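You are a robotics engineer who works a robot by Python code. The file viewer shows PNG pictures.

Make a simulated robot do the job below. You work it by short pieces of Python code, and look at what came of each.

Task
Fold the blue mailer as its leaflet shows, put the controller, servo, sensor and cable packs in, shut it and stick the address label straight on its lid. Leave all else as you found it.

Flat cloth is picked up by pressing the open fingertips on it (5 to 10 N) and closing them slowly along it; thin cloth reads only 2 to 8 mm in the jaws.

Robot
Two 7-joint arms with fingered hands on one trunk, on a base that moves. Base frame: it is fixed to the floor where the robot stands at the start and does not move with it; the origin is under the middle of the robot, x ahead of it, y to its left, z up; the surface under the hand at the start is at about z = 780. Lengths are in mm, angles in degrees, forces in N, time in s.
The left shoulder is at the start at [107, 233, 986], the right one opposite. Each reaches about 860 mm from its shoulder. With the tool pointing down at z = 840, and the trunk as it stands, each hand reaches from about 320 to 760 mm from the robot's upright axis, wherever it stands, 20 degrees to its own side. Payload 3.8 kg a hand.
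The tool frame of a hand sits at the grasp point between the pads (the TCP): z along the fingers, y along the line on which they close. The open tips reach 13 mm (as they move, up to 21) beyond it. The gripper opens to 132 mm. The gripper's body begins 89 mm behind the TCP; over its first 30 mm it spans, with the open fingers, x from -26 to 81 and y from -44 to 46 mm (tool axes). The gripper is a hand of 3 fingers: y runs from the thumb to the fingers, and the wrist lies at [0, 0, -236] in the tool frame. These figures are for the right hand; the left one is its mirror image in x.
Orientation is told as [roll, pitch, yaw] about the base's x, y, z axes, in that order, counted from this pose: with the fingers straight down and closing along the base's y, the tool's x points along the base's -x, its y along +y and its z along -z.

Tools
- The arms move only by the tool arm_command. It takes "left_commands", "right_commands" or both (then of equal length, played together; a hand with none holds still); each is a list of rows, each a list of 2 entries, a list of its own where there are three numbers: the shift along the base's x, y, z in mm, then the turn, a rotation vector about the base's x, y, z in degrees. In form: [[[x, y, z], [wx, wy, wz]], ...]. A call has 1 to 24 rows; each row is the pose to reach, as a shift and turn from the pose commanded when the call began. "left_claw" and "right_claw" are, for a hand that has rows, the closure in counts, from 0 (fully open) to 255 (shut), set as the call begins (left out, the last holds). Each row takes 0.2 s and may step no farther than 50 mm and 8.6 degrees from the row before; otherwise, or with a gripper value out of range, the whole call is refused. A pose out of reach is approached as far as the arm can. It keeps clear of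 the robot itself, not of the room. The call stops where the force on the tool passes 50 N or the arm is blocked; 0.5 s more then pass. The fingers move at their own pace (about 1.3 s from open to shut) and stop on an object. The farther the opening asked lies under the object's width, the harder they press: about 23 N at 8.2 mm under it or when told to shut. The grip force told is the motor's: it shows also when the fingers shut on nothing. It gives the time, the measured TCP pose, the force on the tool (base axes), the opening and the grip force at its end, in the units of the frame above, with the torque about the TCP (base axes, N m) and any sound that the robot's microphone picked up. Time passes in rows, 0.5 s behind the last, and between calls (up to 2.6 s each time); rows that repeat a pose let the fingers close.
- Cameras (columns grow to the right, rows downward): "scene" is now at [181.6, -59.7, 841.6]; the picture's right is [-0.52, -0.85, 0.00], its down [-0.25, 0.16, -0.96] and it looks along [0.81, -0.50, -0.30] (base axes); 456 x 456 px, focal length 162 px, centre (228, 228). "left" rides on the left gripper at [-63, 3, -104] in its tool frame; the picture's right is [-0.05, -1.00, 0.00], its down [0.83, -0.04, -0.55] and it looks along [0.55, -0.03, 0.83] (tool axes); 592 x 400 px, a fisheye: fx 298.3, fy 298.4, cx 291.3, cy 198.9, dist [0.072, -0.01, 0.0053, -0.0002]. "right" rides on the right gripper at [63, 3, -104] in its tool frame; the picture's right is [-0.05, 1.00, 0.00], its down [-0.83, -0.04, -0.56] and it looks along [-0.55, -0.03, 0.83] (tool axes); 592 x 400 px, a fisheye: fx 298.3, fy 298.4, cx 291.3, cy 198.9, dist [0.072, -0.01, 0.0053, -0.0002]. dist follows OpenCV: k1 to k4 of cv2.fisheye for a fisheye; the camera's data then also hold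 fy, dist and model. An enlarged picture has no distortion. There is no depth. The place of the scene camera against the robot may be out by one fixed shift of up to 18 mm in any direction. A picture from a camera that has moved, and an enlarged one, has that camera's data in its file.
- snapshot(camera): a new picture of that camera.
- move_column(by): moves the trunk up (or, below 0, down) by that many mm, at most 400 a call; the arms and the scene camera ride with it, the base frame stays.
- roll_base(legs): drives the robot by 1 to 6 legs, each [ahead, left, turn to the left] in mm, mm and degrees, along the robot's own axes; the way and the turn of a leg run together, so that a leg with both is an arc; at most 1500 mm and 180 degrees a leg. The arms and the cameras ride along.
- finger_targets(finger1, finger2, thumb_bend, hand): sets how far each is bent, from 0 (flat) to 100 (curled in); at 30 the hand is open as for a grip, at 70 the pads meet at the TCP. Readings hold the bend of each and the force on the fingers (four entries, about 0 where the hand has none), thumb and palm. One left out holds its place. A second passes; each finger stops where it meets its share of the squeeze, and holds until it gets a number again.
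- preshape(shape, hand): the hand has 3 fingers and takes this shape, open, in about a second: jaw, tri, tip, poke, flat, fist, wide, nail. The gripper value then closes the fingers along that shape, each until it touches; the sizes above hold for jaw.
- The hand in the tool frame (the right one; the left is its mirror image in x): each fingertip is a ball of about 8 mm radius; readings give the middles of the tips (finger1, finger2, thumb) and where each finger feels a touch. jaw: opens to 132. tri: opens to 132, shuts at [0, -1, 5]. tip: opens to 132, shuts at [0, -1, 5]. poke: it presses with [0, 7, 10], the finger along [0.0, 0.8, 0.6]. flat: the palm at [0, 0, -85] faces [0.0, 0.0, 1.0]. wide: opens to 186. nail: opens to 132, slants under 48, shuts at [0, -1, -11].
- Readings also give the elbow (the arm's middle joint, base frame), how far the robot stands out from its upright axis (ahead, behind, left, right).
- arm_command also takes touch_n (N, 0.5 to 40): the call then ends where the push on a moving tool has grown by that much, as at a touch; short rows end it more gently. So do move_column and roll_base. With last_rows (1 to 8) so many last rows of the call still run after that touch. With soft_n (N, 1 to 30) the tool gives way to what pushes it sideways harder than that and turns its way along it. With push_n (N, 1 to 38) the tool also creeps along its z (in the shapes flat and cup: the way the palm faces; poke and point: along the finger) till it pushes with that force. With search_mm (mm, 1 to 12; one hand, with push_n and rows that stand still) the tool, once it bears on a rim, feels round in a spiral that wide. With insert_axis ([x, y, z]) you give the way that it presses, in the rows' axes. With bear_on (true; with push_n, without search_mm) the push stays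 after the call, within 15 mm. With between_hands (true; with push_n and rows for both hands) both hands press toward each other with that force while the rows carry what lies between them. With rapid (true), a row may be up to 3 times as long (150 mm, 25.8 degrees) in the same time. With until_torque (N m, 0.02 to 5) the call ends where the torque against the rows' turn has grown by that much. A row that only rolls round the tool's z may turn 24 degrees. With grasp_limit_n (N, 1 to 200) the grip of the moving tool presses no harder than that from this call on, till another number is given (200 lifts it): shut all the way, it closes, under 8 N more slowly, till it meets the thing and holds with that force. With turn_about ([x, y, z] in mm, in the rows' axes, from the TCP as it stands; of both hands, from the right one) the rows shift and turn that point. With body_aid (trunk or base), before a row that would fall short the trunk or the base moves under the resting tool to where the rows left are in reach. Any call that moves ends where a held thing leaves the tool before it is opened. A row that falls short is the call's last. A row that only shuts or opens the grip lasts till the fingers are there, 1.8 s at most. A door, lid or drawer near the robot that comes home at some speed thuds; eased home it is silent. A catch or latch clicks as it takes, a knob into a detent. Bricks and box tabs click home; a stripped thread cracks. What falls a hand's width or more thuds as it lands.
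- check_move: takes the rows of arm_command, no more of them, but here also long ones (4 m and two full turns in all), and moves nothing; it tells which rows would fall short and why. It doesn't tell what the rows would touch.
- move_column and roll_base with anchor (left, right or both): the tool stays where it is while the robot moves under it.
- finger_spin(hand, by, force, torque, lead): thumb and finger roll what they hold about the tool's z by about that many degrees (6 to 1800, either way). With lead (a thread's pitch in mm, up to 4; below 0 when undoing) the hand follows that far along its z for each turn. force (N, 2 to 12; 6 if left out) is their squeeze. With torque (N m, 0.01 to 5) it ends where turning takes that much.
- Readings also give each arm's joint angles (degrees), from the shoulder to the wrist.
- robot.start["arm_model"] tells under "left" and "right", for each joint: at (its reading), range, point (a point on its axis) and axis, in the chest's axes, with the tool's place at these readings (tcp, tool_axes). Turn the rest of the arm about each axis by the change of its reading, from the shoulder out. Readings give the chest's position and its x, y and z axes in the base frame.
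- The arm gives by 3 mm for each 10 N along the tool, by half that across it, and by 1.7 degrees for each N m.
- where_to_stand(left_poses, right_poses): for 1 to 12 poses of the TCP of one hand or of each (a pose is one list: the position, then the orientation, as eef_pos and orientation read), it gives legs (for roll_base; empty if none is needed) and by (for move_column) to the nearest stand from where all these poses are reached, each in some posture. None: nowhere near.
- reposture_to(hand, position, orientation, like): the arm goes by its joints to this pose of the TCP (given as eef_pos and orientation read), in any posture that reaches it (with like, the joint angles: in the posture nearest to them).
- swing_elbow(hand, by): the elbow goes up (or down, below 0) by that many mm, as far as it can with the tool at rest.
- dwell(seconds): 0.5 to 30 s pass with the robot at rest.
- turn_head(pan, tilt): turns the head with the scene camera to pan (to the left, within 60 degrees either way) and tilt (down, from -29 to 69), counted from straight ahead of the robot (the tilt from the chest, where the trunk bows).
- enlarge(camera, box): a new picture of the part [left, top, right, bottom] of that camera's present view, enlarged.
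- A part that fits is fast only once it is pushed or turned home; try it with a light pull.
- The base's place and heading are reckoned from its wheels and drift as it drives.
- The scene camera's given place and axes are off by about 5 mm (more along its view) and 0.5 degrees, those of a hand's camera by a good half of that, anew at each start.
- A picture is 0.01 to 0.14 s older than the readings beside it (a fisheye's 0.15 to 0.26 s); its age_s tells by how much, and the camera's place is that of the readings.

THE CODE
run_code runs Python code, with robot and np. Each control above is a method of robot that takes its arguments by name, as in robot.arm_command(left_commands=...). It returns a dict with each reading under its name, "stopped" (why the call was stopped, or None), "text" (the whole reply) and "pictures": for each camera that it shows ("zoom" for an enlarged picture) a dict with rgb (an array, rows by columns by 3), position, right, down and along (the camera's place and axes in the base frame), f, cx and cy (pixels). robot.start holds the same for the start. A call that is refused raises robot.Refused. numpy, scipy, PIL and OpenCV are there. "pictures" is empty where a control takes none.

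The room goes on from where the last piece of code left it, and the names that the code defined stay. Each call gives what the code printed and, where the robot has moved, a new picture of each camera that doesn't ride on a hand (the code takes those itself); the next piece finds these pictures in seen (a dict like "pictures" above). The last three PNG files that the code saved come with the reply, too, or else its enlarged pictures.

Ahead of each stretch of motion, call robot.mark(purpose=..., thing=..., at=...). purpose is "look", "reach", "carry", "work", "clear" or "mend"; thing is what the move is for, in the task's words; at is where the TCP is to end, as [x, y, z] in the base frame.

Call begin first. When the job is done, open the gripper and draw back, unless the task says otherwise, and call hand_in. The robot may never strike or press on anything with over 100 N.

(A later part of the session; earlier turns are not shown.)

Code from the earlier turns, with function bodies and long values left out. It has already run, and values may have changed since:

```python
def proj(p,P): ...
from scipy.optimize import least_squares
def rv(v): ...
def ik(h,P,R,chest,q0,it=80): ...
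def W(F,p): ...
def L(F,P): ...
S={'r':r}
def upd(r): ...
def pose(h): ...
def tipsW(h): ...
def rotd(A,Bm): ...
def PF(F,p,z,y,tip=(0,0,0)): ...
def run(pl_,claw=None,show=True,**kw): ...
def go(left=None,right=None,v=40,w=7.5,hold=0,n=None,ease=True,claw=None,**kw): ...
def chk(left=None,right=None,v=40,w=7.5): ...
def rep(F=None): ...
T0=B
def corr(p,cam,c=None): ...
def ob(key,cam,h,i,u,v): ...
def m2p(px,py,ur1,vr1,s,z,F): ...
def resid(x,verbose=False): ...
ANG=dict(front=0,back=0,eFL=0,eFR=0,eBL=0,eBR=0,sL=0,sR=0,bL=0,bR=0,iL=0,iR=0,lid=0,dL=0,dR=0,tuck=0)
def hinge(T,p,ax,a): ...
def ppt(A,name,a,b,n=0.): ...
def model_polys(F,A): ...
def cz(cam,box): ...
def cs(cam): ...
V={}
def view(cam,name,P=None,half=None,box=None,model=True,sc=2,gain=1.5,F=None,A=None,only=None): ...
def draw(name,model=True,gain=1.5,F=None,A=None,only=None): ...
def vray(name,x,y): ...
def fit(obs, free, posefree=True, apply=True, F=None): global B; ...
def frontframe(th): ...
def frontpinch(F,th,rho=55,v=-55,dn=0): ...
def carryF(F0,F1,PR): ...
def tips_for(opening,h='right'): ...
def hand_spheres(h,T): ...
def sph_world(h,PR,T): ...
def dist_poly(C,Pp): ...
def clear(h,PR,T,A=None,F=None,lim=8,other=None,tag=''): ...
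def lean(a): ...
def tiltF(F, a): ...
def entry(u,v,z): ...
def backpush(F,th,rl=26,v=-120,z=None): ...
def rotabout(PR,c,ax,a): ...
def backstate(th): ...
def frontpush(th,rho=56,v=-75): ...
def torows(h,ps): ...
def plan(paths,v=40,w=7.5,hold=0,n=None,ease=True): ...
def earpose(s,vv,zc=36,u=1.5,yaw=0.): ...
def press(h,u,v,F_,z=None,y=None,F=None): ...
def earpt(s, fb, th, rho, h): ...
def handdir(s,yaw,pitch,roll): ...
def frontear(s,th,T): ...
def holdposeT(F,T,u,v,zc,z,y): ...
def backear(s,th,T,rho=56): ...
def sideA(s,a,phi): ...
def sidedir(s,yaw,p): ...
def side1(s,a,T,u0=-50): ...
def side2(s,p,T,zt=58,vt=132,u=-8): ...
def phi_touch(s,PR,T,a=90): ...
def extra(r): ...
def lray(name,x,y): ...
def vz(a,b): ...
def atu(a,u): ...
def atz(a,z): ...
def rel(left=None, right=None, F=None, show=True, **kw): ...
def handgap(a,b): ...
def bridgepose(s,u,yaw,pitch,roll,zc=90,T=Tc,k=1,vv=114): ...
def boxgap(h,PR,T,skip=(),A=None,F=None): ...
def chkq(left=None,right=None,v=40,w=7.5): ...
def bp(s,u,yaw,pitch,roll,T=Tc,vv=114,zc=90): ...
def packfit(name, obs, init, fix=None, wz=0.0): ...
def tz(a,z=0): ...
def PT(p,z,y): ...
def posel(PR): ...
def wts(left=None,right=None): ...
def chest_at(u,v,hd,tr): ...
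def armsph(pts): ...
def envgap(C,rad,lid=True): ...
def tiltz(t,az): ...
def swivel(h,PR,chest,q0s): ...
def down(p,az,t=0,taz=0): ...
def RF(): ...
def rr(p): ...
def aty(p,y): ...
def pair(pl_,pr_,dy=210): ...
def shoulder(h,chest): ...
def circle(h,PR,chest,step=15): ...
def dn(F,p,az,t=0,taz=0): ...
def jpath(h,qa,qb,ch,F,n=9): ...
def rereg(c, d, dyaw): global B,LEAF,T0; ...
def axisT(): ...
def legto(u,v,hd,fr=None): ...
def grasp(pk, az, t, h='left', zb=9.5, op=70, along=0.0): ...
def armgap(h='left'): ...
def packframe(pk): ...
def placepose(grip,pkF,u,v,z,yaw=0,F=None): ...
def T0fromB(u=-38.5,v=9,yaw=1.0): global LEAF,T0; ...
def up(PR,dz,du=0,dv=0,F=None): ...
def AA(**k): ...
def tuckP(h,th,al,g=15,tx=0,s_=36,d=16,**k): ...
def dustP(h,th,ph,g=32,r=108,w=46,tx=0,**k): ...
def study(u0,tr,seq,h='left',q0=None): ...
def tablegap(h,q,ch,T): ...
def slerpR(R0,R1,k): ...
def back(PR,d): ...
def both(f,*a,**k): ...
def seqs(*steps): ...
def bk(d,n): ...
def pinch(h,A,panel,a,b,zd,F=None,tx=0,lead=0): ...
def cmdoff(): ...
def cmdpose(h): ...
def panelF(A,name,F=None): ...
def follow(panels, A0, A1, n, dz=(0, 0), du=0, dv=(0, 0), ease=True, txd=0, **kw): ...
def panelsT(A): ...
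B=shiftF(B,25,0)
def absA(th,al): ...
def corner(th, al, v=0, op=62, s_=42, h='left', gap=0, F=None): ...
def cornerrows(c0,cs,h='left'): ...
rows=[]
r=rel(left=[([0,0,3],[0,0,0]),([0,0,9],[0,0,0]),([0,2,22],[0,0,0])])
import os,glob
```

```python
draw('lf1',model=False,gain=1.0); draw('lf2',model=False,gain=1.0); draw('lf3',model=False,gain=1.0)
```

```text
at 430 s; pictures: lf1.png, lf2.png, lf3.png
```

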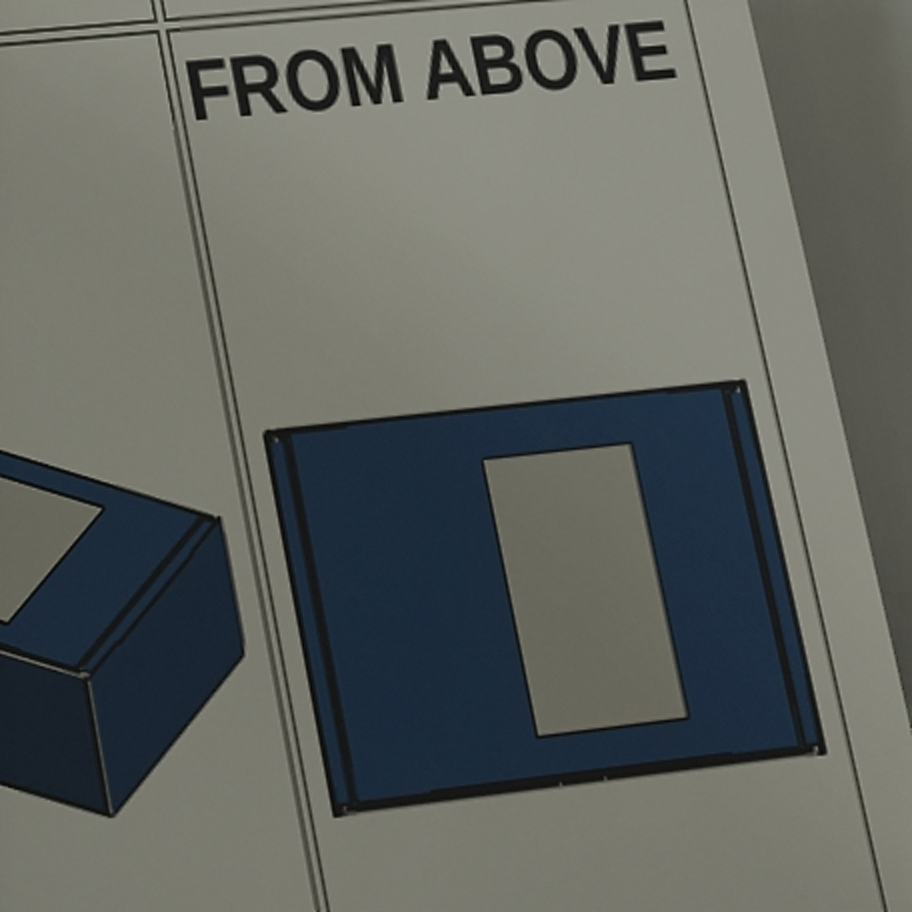

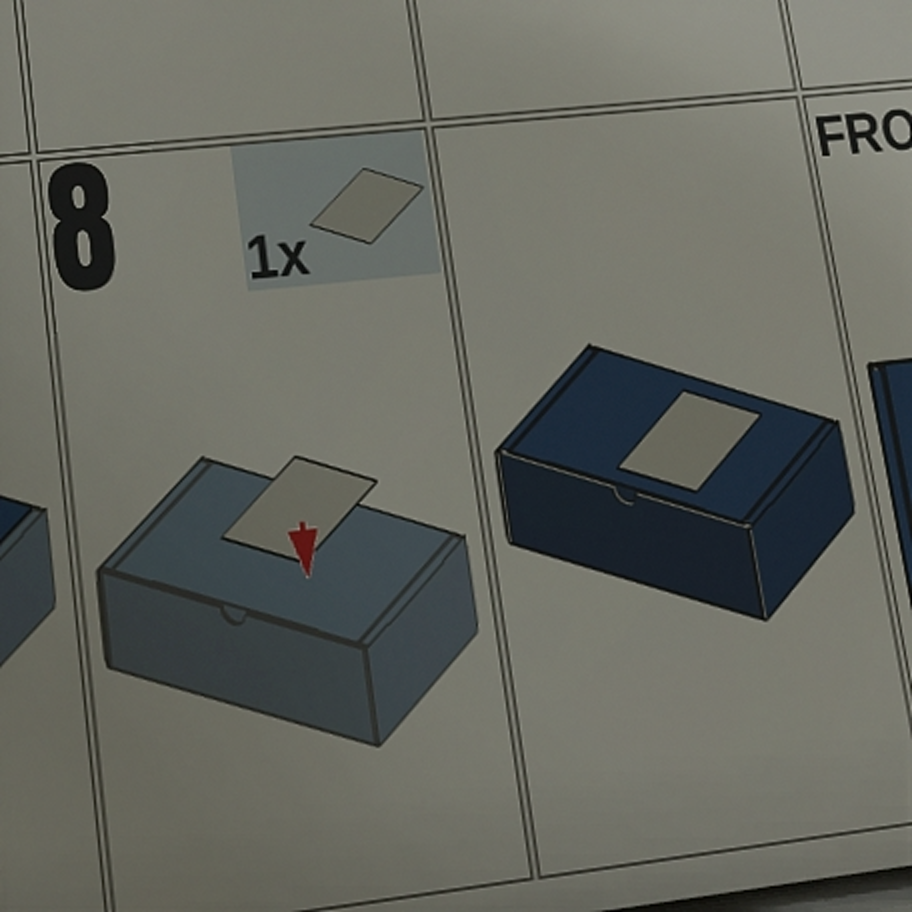

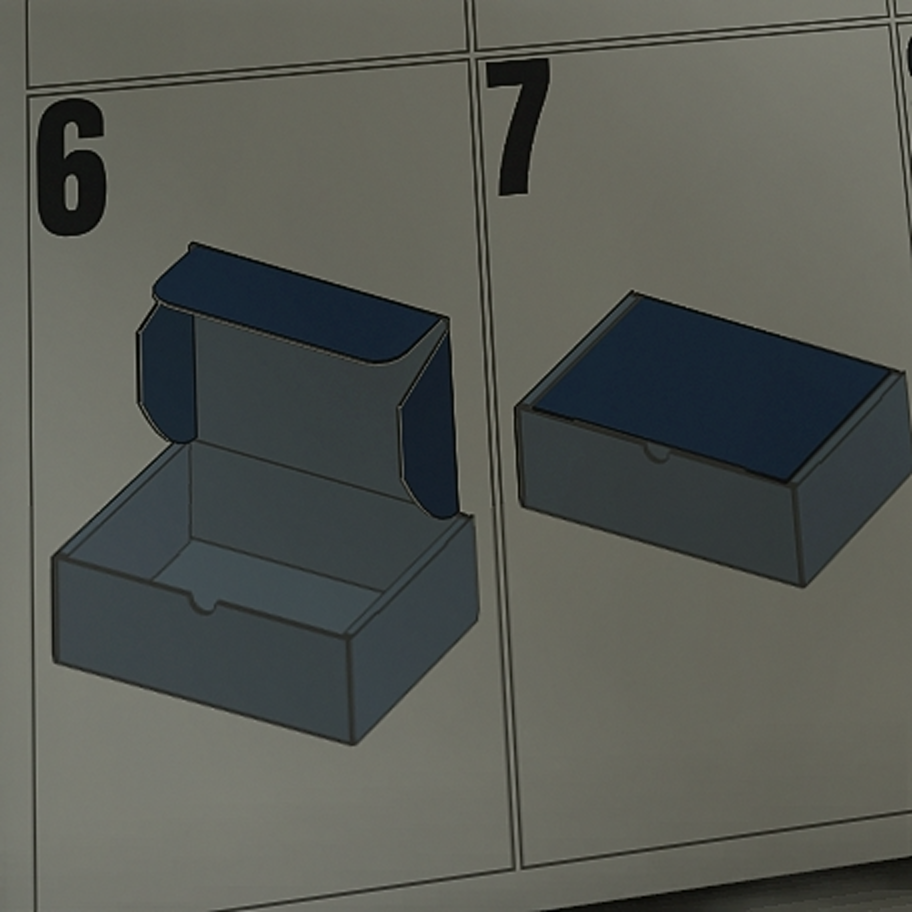

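```python
def labpose(F,p,gam,yaw,h='right'):
    # tips' middle at p, tool z heading yaw (deg, left of u), pitched down gam; x level
    z=np.array([np.cos(np.radians(gam))*np.cos(np.radians(yaw)),np.cos(np.radians(gam))*np.sin(np.radians(yaw)),-np.sin(np.radians(gam))])
    return PF(F,p,z,(0,0,1),tip=(0,-0.5,5))
def study2(u0,tr,seq,h,q0,v0=16):
    ch=chest_at(u0,v0,1,tr); q=np.array(q0,float); Fa=(W(T0,[u0,v0,0]),T0[1]@rv([0,0,1]))
    for nm,PR in seq:
        q,e,pts=ik(h,PR[0],PR[1],ch,q,it=120); C,rad=armsph(pts)
        bx=min((dist_poly(C,Pp)-rad).min() for k,Pp in model_polys(B,ANG).items() if not k.startswith('slot'))
        print(f"  {nm:10s} err {e:4.1f} q {q.round().astype(int).tolist()} wrist {L(Fa,pts[5]).round().astype(int).tolist()} elbow {L(Fa,pts[3]).round().astype(int).tolist()} D {np.linalg.norm(pts[5]-pts[1]):.0f} arm-box {bx:.0f} env {envgap(C,rad,lid=False)}")
for gam,yaw in [(10,10),(14,0),(14,8),(20,0)]:
    g=labpose(T0,(381,-139,67),gam,yaw); pre=labpose(T0,(325,-143,72),gam,yaw); nm,C,rad=sph_world('right',pre,tips_for(30))
    print(gam,yaw,boxgap('right',g,tips_for(3)),boxgap('right',pre,tips_for(30)),'table',(L(T0,C)[:,2]-rad).min().round())
    study2(-326,200,[('pre',pre),('pinch',g)],'right',[40,20,0,70,100,-30,-90])
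print('place')
LP=PF(B,(46,-20,86),(0.25,-0.42,-0.87),(0,1,0)); print((B[1].T@LP[1]).round(2))
for u0 in (-490,-520):
    study2(u0,200,[('place0',labpose(B,(-36,-20,125),26,0)),('place10',labpose(B,(-36,-20,125),26,10))],'right',[20,30,0,110,0,-50,0])
    study2(u0,200,[('press',LP)],'left',[66,13,-26,47,65,-84,113])
print(handgap(('left',LP,tips_for(3,'left')),('right',labpose(B,(-36,-20,125),26,5),tips_for(3))))
```

```text
10 10 (35.9, np.str_('wrist'), 'sR') (36.3, np.str_('flange'), 'sR') table 21.0
  pre        err  0.0 q [23, 5, -4, 88, 2, -21, 4] wrist [413, -208, 114] elbow [120, -258, 88] D 486 arm-box 40 env (242, 'leaf')
  pinch      err  0.0 q [33, 10, -8, 73, -7, -15, 20] wrist [470, -204, 109] elbow [178, -272, 115] D 534 arm-box 35 env (223, 'leaf')
14 0 (15.0, np.str_('wrist'), 'sR') (19.0, np.str_('flange'), 'sR') table 25.0
  pre        err  0.0 q [26, 9, -14, 90, -29, -35, 42] wrist [414, -166, 131] elbow [136, -272, 95] D 482 arm-box 20 env (251, 'leaf')
  pinch      err  0.0 q [37, 16, -24, 75, -32, -34, 61] wrist [470, -163, 126] elbow [201, -294, 132] D 529 arm-box 15 env (211, 'leaf')
14 8 (37.1, np.str_('wrist'), 'sR') (36.5, np.str_('flange'), 'sR') table 25.0
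  pre        err  0.0 q [24, 8, -8, 90, -7, -28, 18] wrist [416, -199, 131] elbow [129, -274, 93] D 479 arm-box 42 env (239, 'leaf')
  pinch      err  0.0 q [35, 14, -15, 75, -14, -24, 35] wrist [472, -196, 126] elbow [189, -292, 124] D 527 arm-box 37 env (211, 'leaf')
20 0 (37.2, np.str_('wrist'), 'sR') (33.5, np.str_('flange'), 'sR') table 31.0
  pre        err  0.0 q [28, 13, -18, 92, -20, -44, 40] wrist [422, -166, 155] elbow [154, -291, 105] D 475 arm-box 42 env (233, 'leaf')
  pinch      err  0.0 q [40, 18, -26, 77, -20, -41, 53] wrist [478, -163, 150] elbow [214, -304, 143] D 523 arm-box 37 env (199, 'leaf')
place
[[-1.   0.1  0.2]
 [ 0.   0.9 -0.4]
 [-0.3 -0.4 -0.9]]
  place0     err  0.0 q [28, 7, -39, 115, -29, -79, 45] wrist [301, -37, 231] elbow [142, -250, 96] D 386 arm-box 191 env (379, 'leaf')
  place10    err  0.0 q [28, 16, -38, 118, -17, -73, 42] wrist [304, -74, 231] elbow [150, -296, 104] D 369 arm-box 189 env (347, 'leaf')
  press      err  0.0 q [64, 14, -31, 66, 49, -77, 128] wrist [540, 64, 292] elbow [306, 241, 235] D 551 arm-box 149 env (471, 'bwall')
  place0     err  0.0 q [33, 9, -38, 110, -25, -77, 48] wrist [331, -37, 231] elbow [168, -255, 108] D 407 arm-box 191 env (381, 'leaf')
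  place10    err  0.0 q [33, 18, -38, 113, -13, -71, 45] wrist [334, -75, 231] elbow [177, -303, 119] D 392 arm-box 189 env (350, 'leaf')
  press      err  0.0 q [70, 13, -33, 54, 54, -72, 123] wrist [570, 63, 292] elbow [322, 227, 264] D 579 arm-box 160 env (471, 'bwall')
(np.float64(20.6), 'block', 'f1J3')
at 430 s; pictures: none, as the robot has not moved
```

```python
GAM,YAW=16,8
robot.mark(purpose='reach',thing='address label',at=labpose(T0,(381,-139,67),GAM,YAW)[0].round().tolist())
r=upd(robot.roll_base(legs=[[82,0,0]])); rep(); print(axisT())
Fa=RF()
LW=PF(Fa,(555,75,215),(0.25,-0.42,-0.87),(0,1,0))
pre=labpose(T0,(318,-146,76),GAM,YAW)
P,R=pose('right'); midR=(W(B,[215,-100,125]),slerpR(R,pre[1],0.5))
pathR=[midR,pre]; pathL=[up(pose('left'),50,10,25),LW]
pl_=plan({'left':pathL,'right':pathR},40,8)
Tr=np.array(S['r']['right_fingertips']); Tl=np.array(S['r']['left_fingertips'])
print([boxgap('right',x,Tr)[0] for x in pl_['right']]); print([boxgap('left',x,Tl)[0] for x in pl_['left']]); print([handgap(('left',a,Tl),('right',b,Tr))[0] for a,b in zip(pl_['left'],pl_['right'])])
print([round((L(T0,sph_world('right',x,Tr)[1])[:,0]+sph_world('right',x,Tr)[2]).max()) for x in pl_['right']])
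chk(left=pathL,right=pathR,w=8)
```

```text
t 431.7 stopped: None
 left tcp [ 34.2  -9.3 114.5] z [-0.12, 0.0, -0.99] y [0.99, -0.0, -0.12] F [0.  0.6 0.3] open 62.9 ff [0.1, 0.0, 0.1, 0.0, 0.1, 0.0]
      tips [[72.0, -21.7, 104.5], [72.3, 2.1, 105.0], [-6.3, -9.1, 115.3]] q [84, 24, -72, 83, 87, -90, 74]
 right tcp [178.5   5.5  50.1] z [-0.06, 0.5, -0.86] y [0.01, -0.86, -0.5] F [-0.4 -0.6  0.1] open 31.1 ff [0.0, 0.0, 0.1, 0.1, 0.1, 0.1]
      tips [[190.1, -11.0, 33.5], [166.8, -13.5, 34.7], [177.5, 28.0, 58.7]] q [64, 13, -26, 47, 65, -84, 114]
[-324.4   16.2    1. ]
[83.0, 89.2, 92.5, 93.9, 95.3, 95.3, 95.5, 95.9, 96.7, 88.9, 83.1, 79.8, 66.2, 53.5, 42.9, 38.3, 41.6, 43.1]
[31.4, 58.2, 70.9, 74.8, 78.8, 83.1, 87.3, 91.7, 96.0, 99, 99, 99, 99, 99, 99, 99, 99, 99]
[np.float64(41.6), np.float64(49.9), np.float64(49.0), np.float64(44.1), np.float64(35.8), np.float64(36.2), np.float64(45.7), np.float64(63.3), np.float64(77.1), np.float64(87.2), np.float64(100.4), np.float64(89.9), np.float64(85.5), np.float64(91.2), np.float64(106.2), np.float64(128.6), np.float64(155.5), np.float64(170.0)]
[336, 334, 331, 326, 320, 313, 304, 308, 313, 316, 319, 322, 324, 326, 328, 330, 333, 334]
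18 rows; every row is in reach
left fingertips at the last pose, as now bent (base frame): [[613.0, -14.0, 986.0], [590.0, -18.0, 980.0], [606.0, -88.0, 1016.0]]
right fingertips at the last pose, as now bent (base frame): [[734.0, -263.0, 879.0], [742.0, -286.0, 879.0], [725.0, -279.0, 834.0]]
at 432 s; pictures: scene
```

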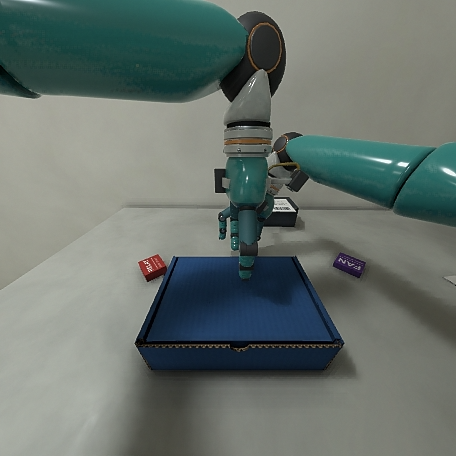

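```python
r=run(pl_,claw={'left':244,'right':208})
lab0=L(B,W(T0,[420,-139,67]))
p=view('scene','s2',P=lab0,half=36,model=False,gain=1.2)
p=view('right','r0',model=False,gain=1.2)
```

```text
t 435.7 stopped: None
 left tcp [166.5  87.  223.7] z [0.26, -0.42, -0.87] y [0.12, 0.91, -0.4] F [ 0.2  0.5 -0.3] open 4.2 ff [0.1, 0.0, 0.0, 0.0, 0.1, 0.0]
      tips [[180.9, 94.8, 218.3], [157.9, 93.8, 210.5], [165.5, 75.2, 224.7]] q [76, 49, -54, 91, 84, -71, 141]
 right tcp [ 245.4 -159.7   86.6] z [0.96, 0.12, -0.26] y [0.26, 0.03, 0.96] F [-1.2  0.3  0.5] open 34.6 ff [0.0, 0.0, 0.0, 0.1, 0.0, 0.0]
      tips [[255.6, -146.0, 109.7], [258.0, -169.4, 109.4], [242.6, -160.2, 60.0]] q [47, 45, -64, 93, -24, -46, 95]
at 436 s; pictures: scene, s2.png, r0.png
```

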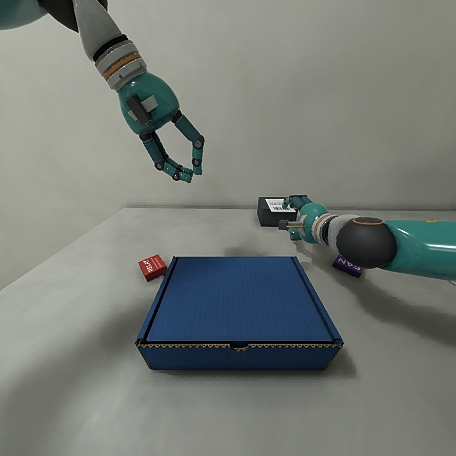

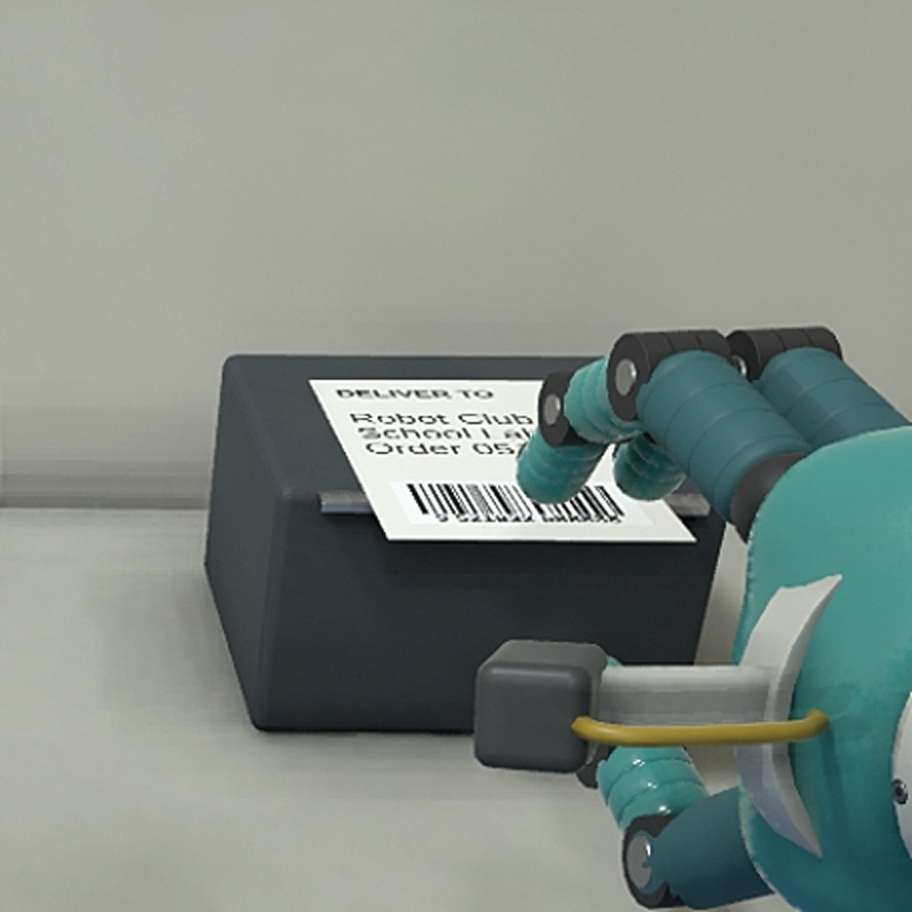

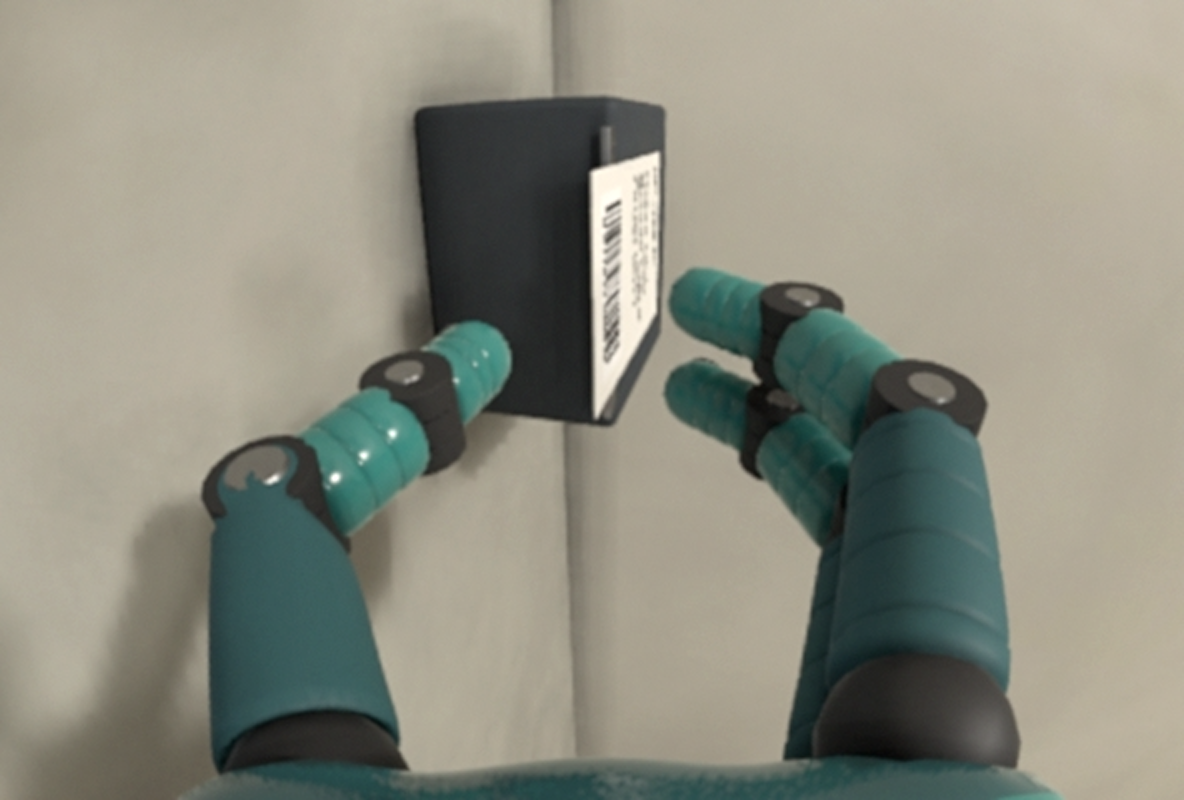

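```python
p=view('right','r1',box=[220,55,390,225],model=False,gain=1.2)
pl=cs('left'); print(proj(pl,W(T0,[400,-139,67])[None]))
p=view('left','l0',model=False,gain=1.0)
```

```text
[[414.2 -11. ]]
at 436 s; pictures: r1.png, l0.png
```

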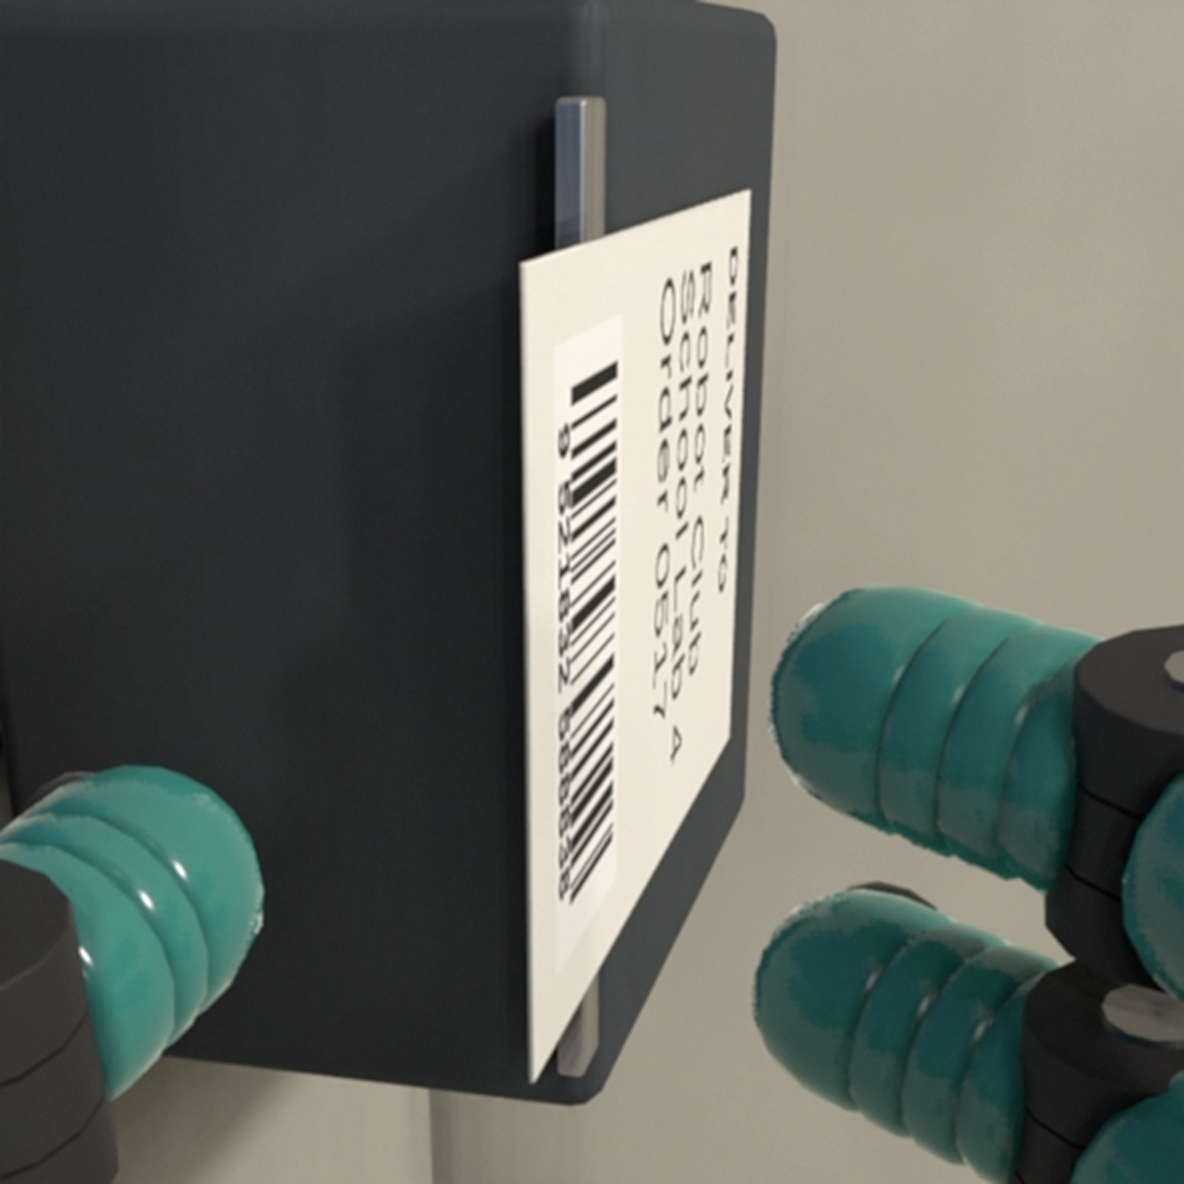

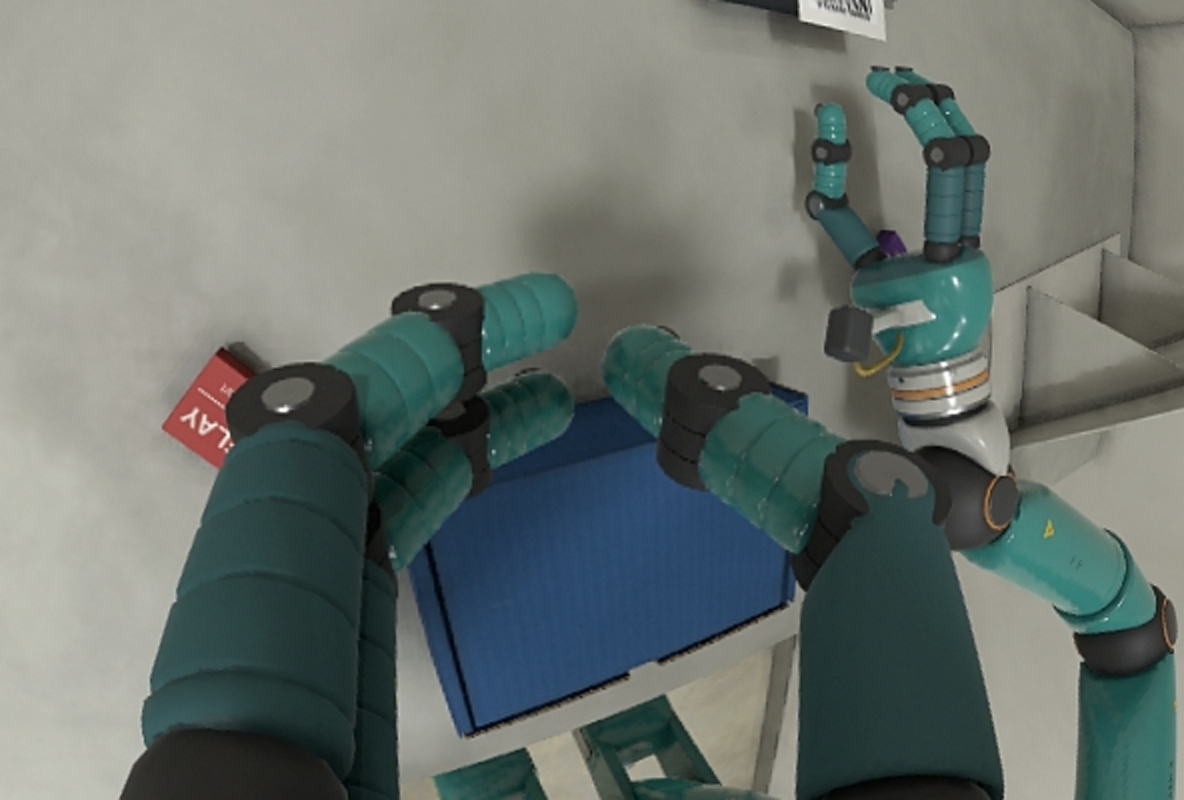

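```python
def tri(obs,F=None):
    F=F or T0; A_=np.zeros((3,3)); b=np.zeros(3); rs=[vray(*o) for o in obs]
    for c,w in rs: M=np.eye(3)-np.outer(w,w); A_+=M; b+=M@c
    X=np.linalg.solve(A_,b); return L(F,X).round(1),[round(float(np.linalg.norm(np.cross(X-c,w))),1) for c,w in rs]
print('FL',tri([('s2',388,540),('r1',522,263),('l0',800,20)]))
print('FR',tri([('s2',696,541),('r1',533,1082),('l0',886,41)]))
print('BL',tri([('s2',309,379),('r1',750,190)]))
print('bar L front top',tri([('s2',323,505),('r1',580,98)]))
print('disp FL bottom',tz(('s2',255,729)),tz(('r0',416,110)))
def labfit(obs,x0,F=None,free=(0,1,2,3,4,5),size=(114,76),show=True):
    # label as a flat plate: centre u,v,z, yaw,pitch(down toward far end),roll ; obs (view,x,y,sa,sb)
    F=F or T0; rays=[vray(*o[:3]) for o in obs]; x0=np.array(x0,float); free=list(free)
    def fr(x): return (W(F,x[:3]),F[1]@rv([0,0,x[3]])@rv([0,x[4],0])@rv([x[5],0,0]))
    def res(y):
        x=x0.copy(); x[free]=y; Fx=fr(x); return np.concatenate([np.cross(W(Fx,[o[3]*size[0]/2,o[4]*size[1]/2,0])-c,w) for o,(c,w) in zip(obs,rays)])
    s=least_squares(res,x0[free]); x=x0.copy(); x[free]=s.x
    if show: print('label',x.round(2).tolist(),'res',np.linalg.norm(s.fun.reshape(-1,3),axis=1).round(1))
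    return x,fr(x)
oR=[('r1',522,263,-1,1),('r1',533,1082,-1,-1),('r1',750,190,1,1),('r1',729,742,1,-1)]
oS=[('s2',388,540,-1,1),('s2',696,541,-1,-1),('s2',309,379,1,1)]; oL=[('l0',800,20,-1,1),('l0',886,41,-1,-1)]
x,LF=labfit(oR,[427,-139,67,0,0,0]); x,LF=labfit(oR,[427,-139,67,0,0,0],free=(0,1,2,3)); x,LF=labfit(oR+oS+oL,[427,-139,67,0,0,0]); x,LF=labfit(oR+oS+oL,[427,-139,67,0,0,0],free=(0,1,2,3))
print(L(T0,tipsW('right')).round(1).tolist())
```

```text
FL (array([ 366.8, -108.5,   73.1]), [2.4, 0.9, 2.2])
FR (array([ 367.5, -186.4,   73.4]), [1.8, 1.4, 2.6])
BL (array([ 468.2, -107.6,   79.1]), [1.1, 1.1])
bar L front top (array([381.8, -96.2,  76.1]), [1.2, 1.2])
disp FL bottom [400.4 -90.    0. ] [400. -87.   0.]
label [418.89, -145.31, 76.76, -0.05, -1.12, -0.88] res [0.2 0.2 0.3 0.3]
label [417.34, -144.95, 77.07, -0.05, 0.0, 0.0] res [1.7 0.8 0.5 1.5]
label [423.48, -147.12, 75.24, -0.08, -1.67, -0.93] res [1.5 1.1 1.9 0.3 2.  2.6 2.1 2.4 2.5]
label [422.8, -146.76, 75.03, -0.27, 0.0, 0.0] res [1.3 0.7 2.4 2.8 2.  2.7 2.1 3.5 3. ]
[[322.4, -131.2, 109.7], [325.2, -154.6, 109.4], [309.6, -145.7, 60.0]]
at 436 s; pictures: none, as the robot has not moved
```

```python
def onplane(a,Fx):
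    c,w=vray(*a); n=Fx[1][:,2]; return L(Fx,c+w*((Fx[0]-c)@n)/(w@n))
xr,LFr=labfit(oR,[427,-139,67,0,0,0]); print('bar (r1)',onplane(('r1',580,98),LFr),onplane(('r1',604,98),LFr),onplane(('r1',582,1060),LFr))
xs,LFs=labfit(oS,[427,-139,74,0,0,0],free=(0,1,2,3)); print('bar (s2)',onplane(('s2',323,505),LFs),onplane(('s2',318,492),LFs))
for sz in [(114,76),(115,76.5),(116,77),(117,78),(114,78)]:
    print(sz,end=' '); labfit(oR+oS+oL,[427,-139,67,0,0,0],size=sz)
print(cmdoff())
```

```text
label [418.89, -145.31, 76.76, -0.05, -1.12, -0.88] res [0.2 0.2 0.3 0.3]
bar (r1) [-37.5  49.9  -0. ] [-28.3  49.8  -0. ] [-36.3 -45.7   0. ]
label [416.42, -147.21, 77.6, -0.45, 0.0, 0.0] res [0.4 0.2 0.3]
bar (s2) [-36.4  50.4   0. ] [-27.9  50.2   0. ]
(114, 76) label [423.48, -147.12, 75.24, -0.08, -1.67, -0.93] res [1.5 1.1 1.9 0.3 2.  2.6 2.1 2.4 2.5]
(115, 76.5) label [424.11, -147.3, 75.08, -0.14, -1.58, -0.9] res [1.4 1.1 1.9 0.4 2.2 2.3 2.4 2.3 2.7]
(116, 77) label [424.75, -147.48, 74.92, -0.19, -1.48, -0.88] res [1.3 1.1 1.8 0.5 2.3 2.  2.7 2.2 2.8]
(117, 78) label [425.53, -147.76, 74.7, -0.21, -1.41, -0.78] res [1.1 1.3 1.6 0.9 2.6 1.5 3.2 2.  3.1]
(114, 78) label [424.1, -147.51, 74.98, 0.06, -1.76, -0.63] res [1.1 1.4 1.1 1.1 2.5 1.5 2.9 2.  3. ]
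{'left': array([ 0.6,  1.2, -0.5]), 'right': array([-0.7, -1.8, -8.4])}
at 436 s; pictures: scene
```

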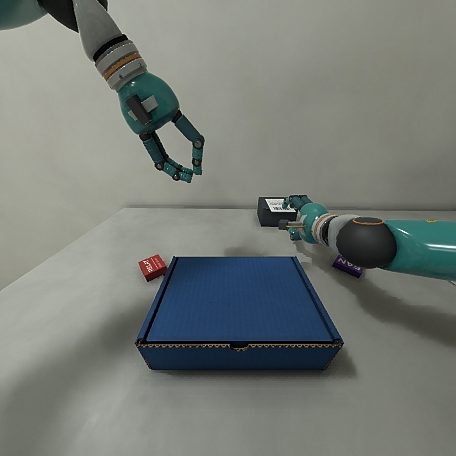

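```python
G=labpose(T0,(372,-145.8,76),GAM,YAW)
r=go(right=[up(G,0.5,-22),G],v=16,claw={'right':222})
print(L(T0,tipsW('right')).round(1).tolist())
p=view('right','r1',box=[200,10,400,250],model=False,gain=1.2)
p=view('scene','s2',P=lab0,half=36,model=False,gain=1.2)
```

```text
t 437.2 stopped: None
 left tcp [166.1  86.8 223.3] z [0.26, -0.42, -0.87] y [0.13, 0.91, -0.4] F [-0.4 -0.1  0.5] open 4.2 ff [0.0, 0.0, 0.0, 0.1, 0.0, 0.0]
      tips [[180.6, 94.5, 217.9], [157.5, 93.6, 210.1], [165.1, 74.9, 224.3]] q [76, 49, -54, 91, 84, -71, 141]
 right tcp [ 300.2 -162.5   79.5] z [0.96, 0.11, -0.27] y [0.27, 0.03, 0.96] F [0.7 0.7 0.3] open 23.1 ff [0.0, 0.0, 0.0, 0.0, 0.0, 0.0]
      tips [[309.5, -149.2, 97.8], [313.1, -173.2, 96.7], [298.3, -162.5, 57.8]] q [52, 40, -64, 78, -24, -39, 96]
[[376.3, -133.4, 97.8], [380.4, -157.3, 96.7], [365.4, -146.9, 57.8]]
at 437 s; pictures: scene, r1.png, s2.png
```

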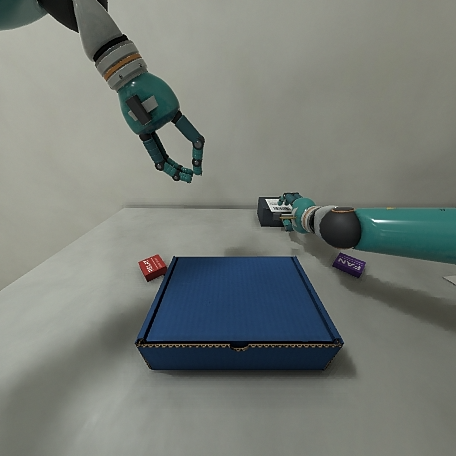

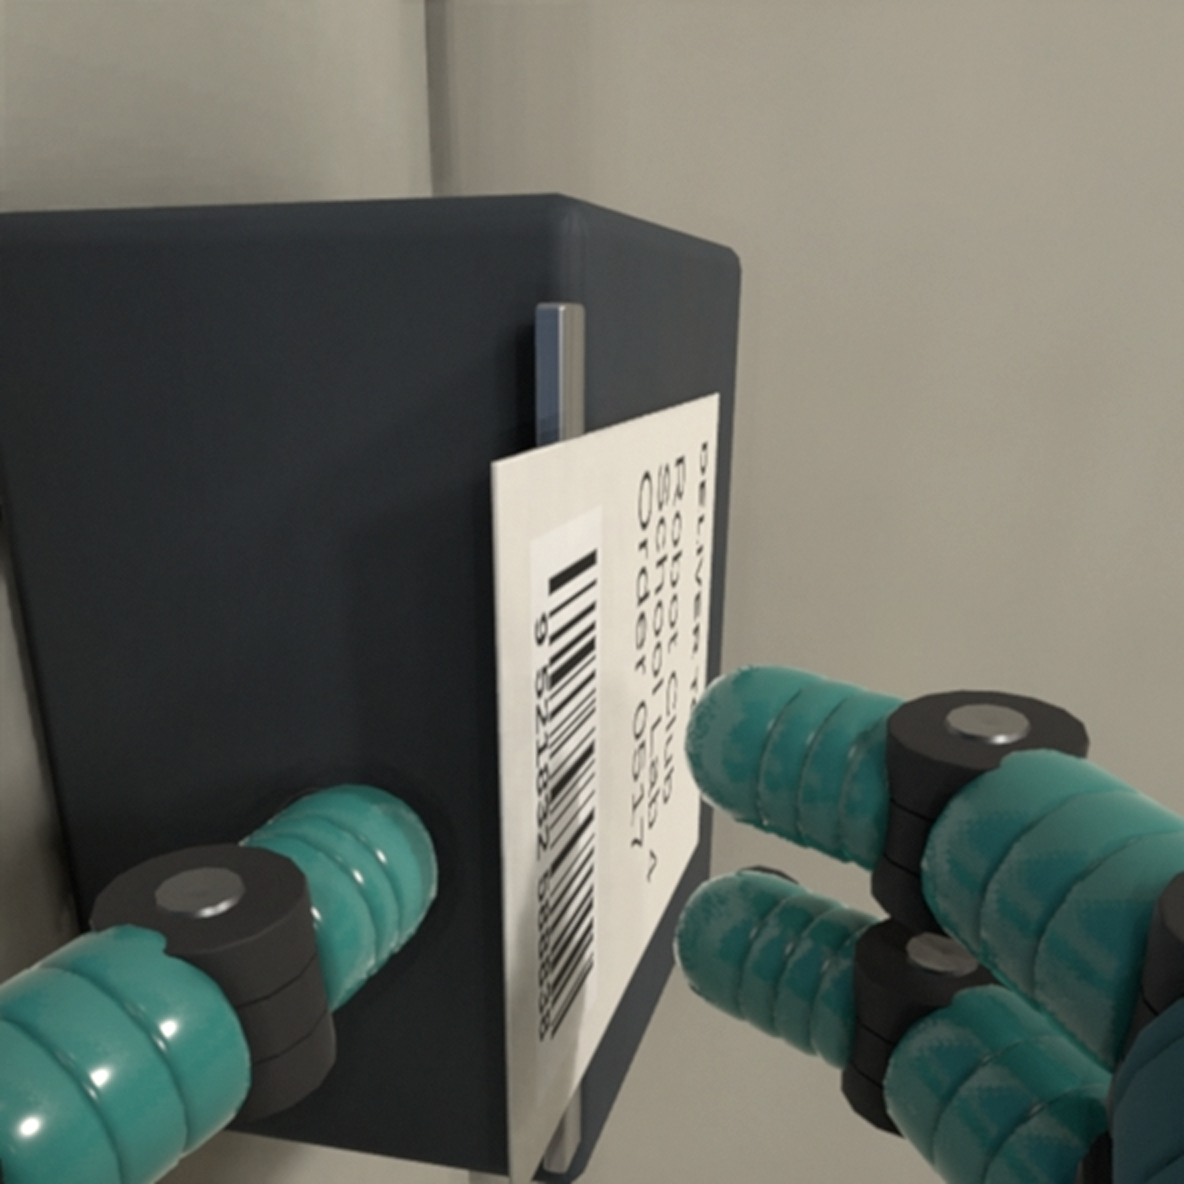

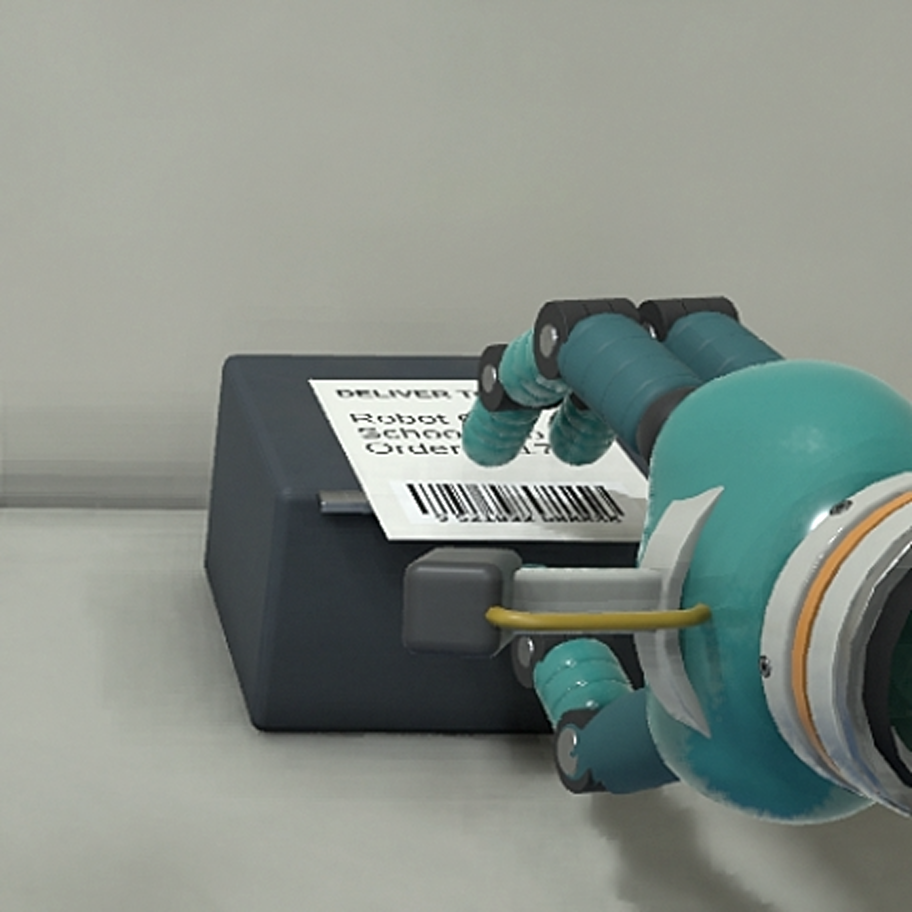

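```python
oR2=[('r1',492,463,-1,1),('r1',718,393,1,1),('r1',695,843,1,-1)]
x,LF=labfit(oR2,[419,-145,76.8,0,0,0],free=(0,1,2,3)); x2,LF2=labfit(oR2,[419,-145,76.8,0,-1.1,-0.9],free=(0,1,2,3))
print(L(LF2,tipsW('right')).round(1).tolist())
print(onplane(('r1',562,305),LF2),onplane(('r1',584,305),LF2))
pp=V['r1'][0]; print(((proj(pp,tipsW('right'))+.5)*2-.5).round())
p=view('left','l1',box=[370,0,490,120],model=False,gain=1.0)
```

```text
label [416.75, -145.85, 74.88, -0.22, 0.0, 0.0] res [0.5 0.4 0.3]
label [421.41, -146.52, 73.7, -0.6, -1.1, -0.9] res [0.8 0.5 1. ]
[[-44.8, 12.2, 25.1], [-40.4, -11.6, 23.6], [-56.3, -0.8, -14.8]]
[-32.4  50.    0. ] [-24.2  50.1  -0. ]
[[783. 738.]
 [760. 942.]
 [361. 870.]]
at 437 s; pictures: l1.png
```

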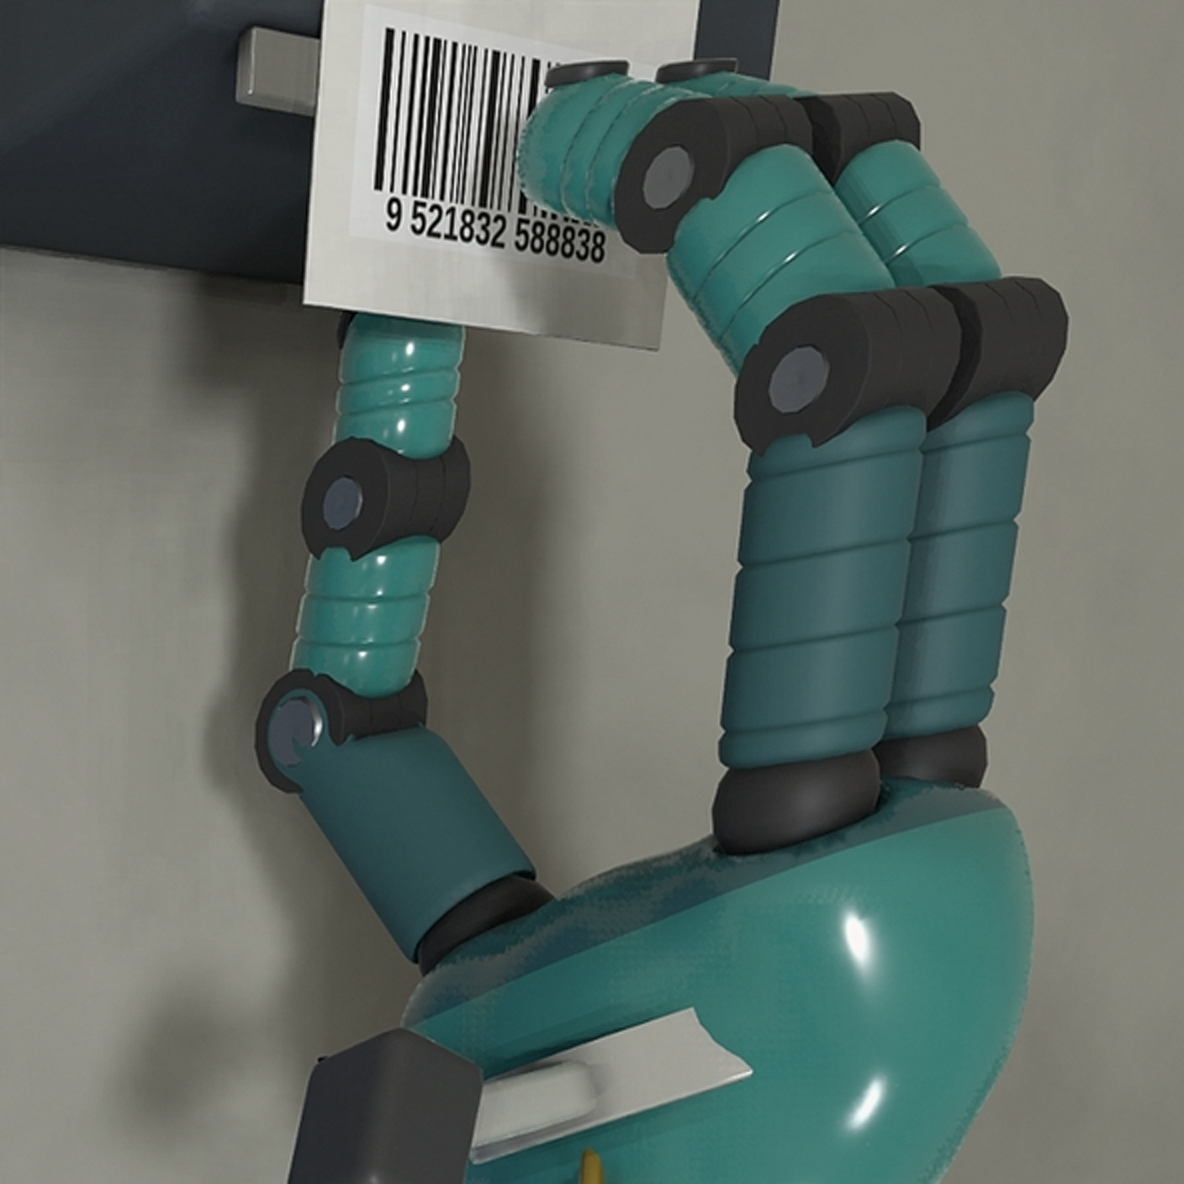

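```python
pp=V['l1'][0]; pr=((proj(pp,tipsW('right'))+.5)*2-.5); print(pr.round())
off=pr[0]-np.array([578,148]); print('offset',off)
for z in (74,76):
    print(z,tz(('l1',303+off[0],304+off[1]),z).round(1),tz(('l1',658+off[0],350+off[1]),z).round(1),'bar',tz(('l1',252+off[0],100+off[1]),z).round(1))
print(tri([('l1',303+off[0],304+off[1]),('r1',492,463)]))
```

```text
[[596. 128.]
 [708. 118.]
 [416. 335.]]
offset [ 17.6 -19.8]
74 [ 363.9 -109.3   74. ] [ 363.8 -185.7   74. ] bar [387.1 -97.4  74. ]
76 [ 363.1 -107.2   76. ] [ 363. -183.   76.] bar [386.1 -95.5  76. ]
(array([ 363.6, -108.4,   73.8]), [0.8, 0.8])
at 437 s; pictures: none, as the robot has not moved
```

```python
r=rel(right=[([1.5,-0.3,-1.8],[0,0,0]),([3,-0.5,-3.4],[0,0,0]),([3,-0.5,-3.4],[0,0,0])],F=T0,right_claw=255,grasp_limit_n=14)
if r['right_opening']>1: r=rel(right=[([0,0,0],[0,0,0])],right_claw=255)
print(L(T0,tipsW('right')).round(1).tolist())
p=view('right','r1',box=[200,10,400,250],model=False,gain=1.2)
p=view('left','l1',box=[370,0,490,120],model=False,gain=1.0)
```

```text
t 438.3 stopped: None
 left tcp [166.7  87.3 223.6] z [0.26, -0.42, -0.87] y [0.13, 0.91, -0.4] F [-0.1  0.  -0.2] open 4.2 ff [0.0, 0.0, 0.0, 0.0, 0.0, 0.0]
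      tips [[181.1, 95.0, 218.2], [158.0, 94.1, 210.4], [165.6, 75.4, 224.6]] q [76, 49, -54, 91, 84, -71, 141]
 right tcp [ 304.3 -163.7   76.6] z [0.96, 0.11, -0.27] y [0.27, 0.03, 0.96] F [1.  0.4 2. ] open 0.2 ff [1.4, 2.0, 0.1, 0.1, 1.4, 0.0]
      tips [[311.1, -150.9, 82.6], [313.8, -174.6, 82.9], [306.6, -163.1, 67.7]] q [52, 39, -64, 76, -24, -38, 97]
["right joints allow a turn about the tool's z of: [210.0, -330.0]"]
[[377.9, -135.0, 82.6], [381.1, -158.7, 82.9], [373.6, -147.3, 67.7]]
at 438 s; pictures: scene, r1.png, l1.png
```

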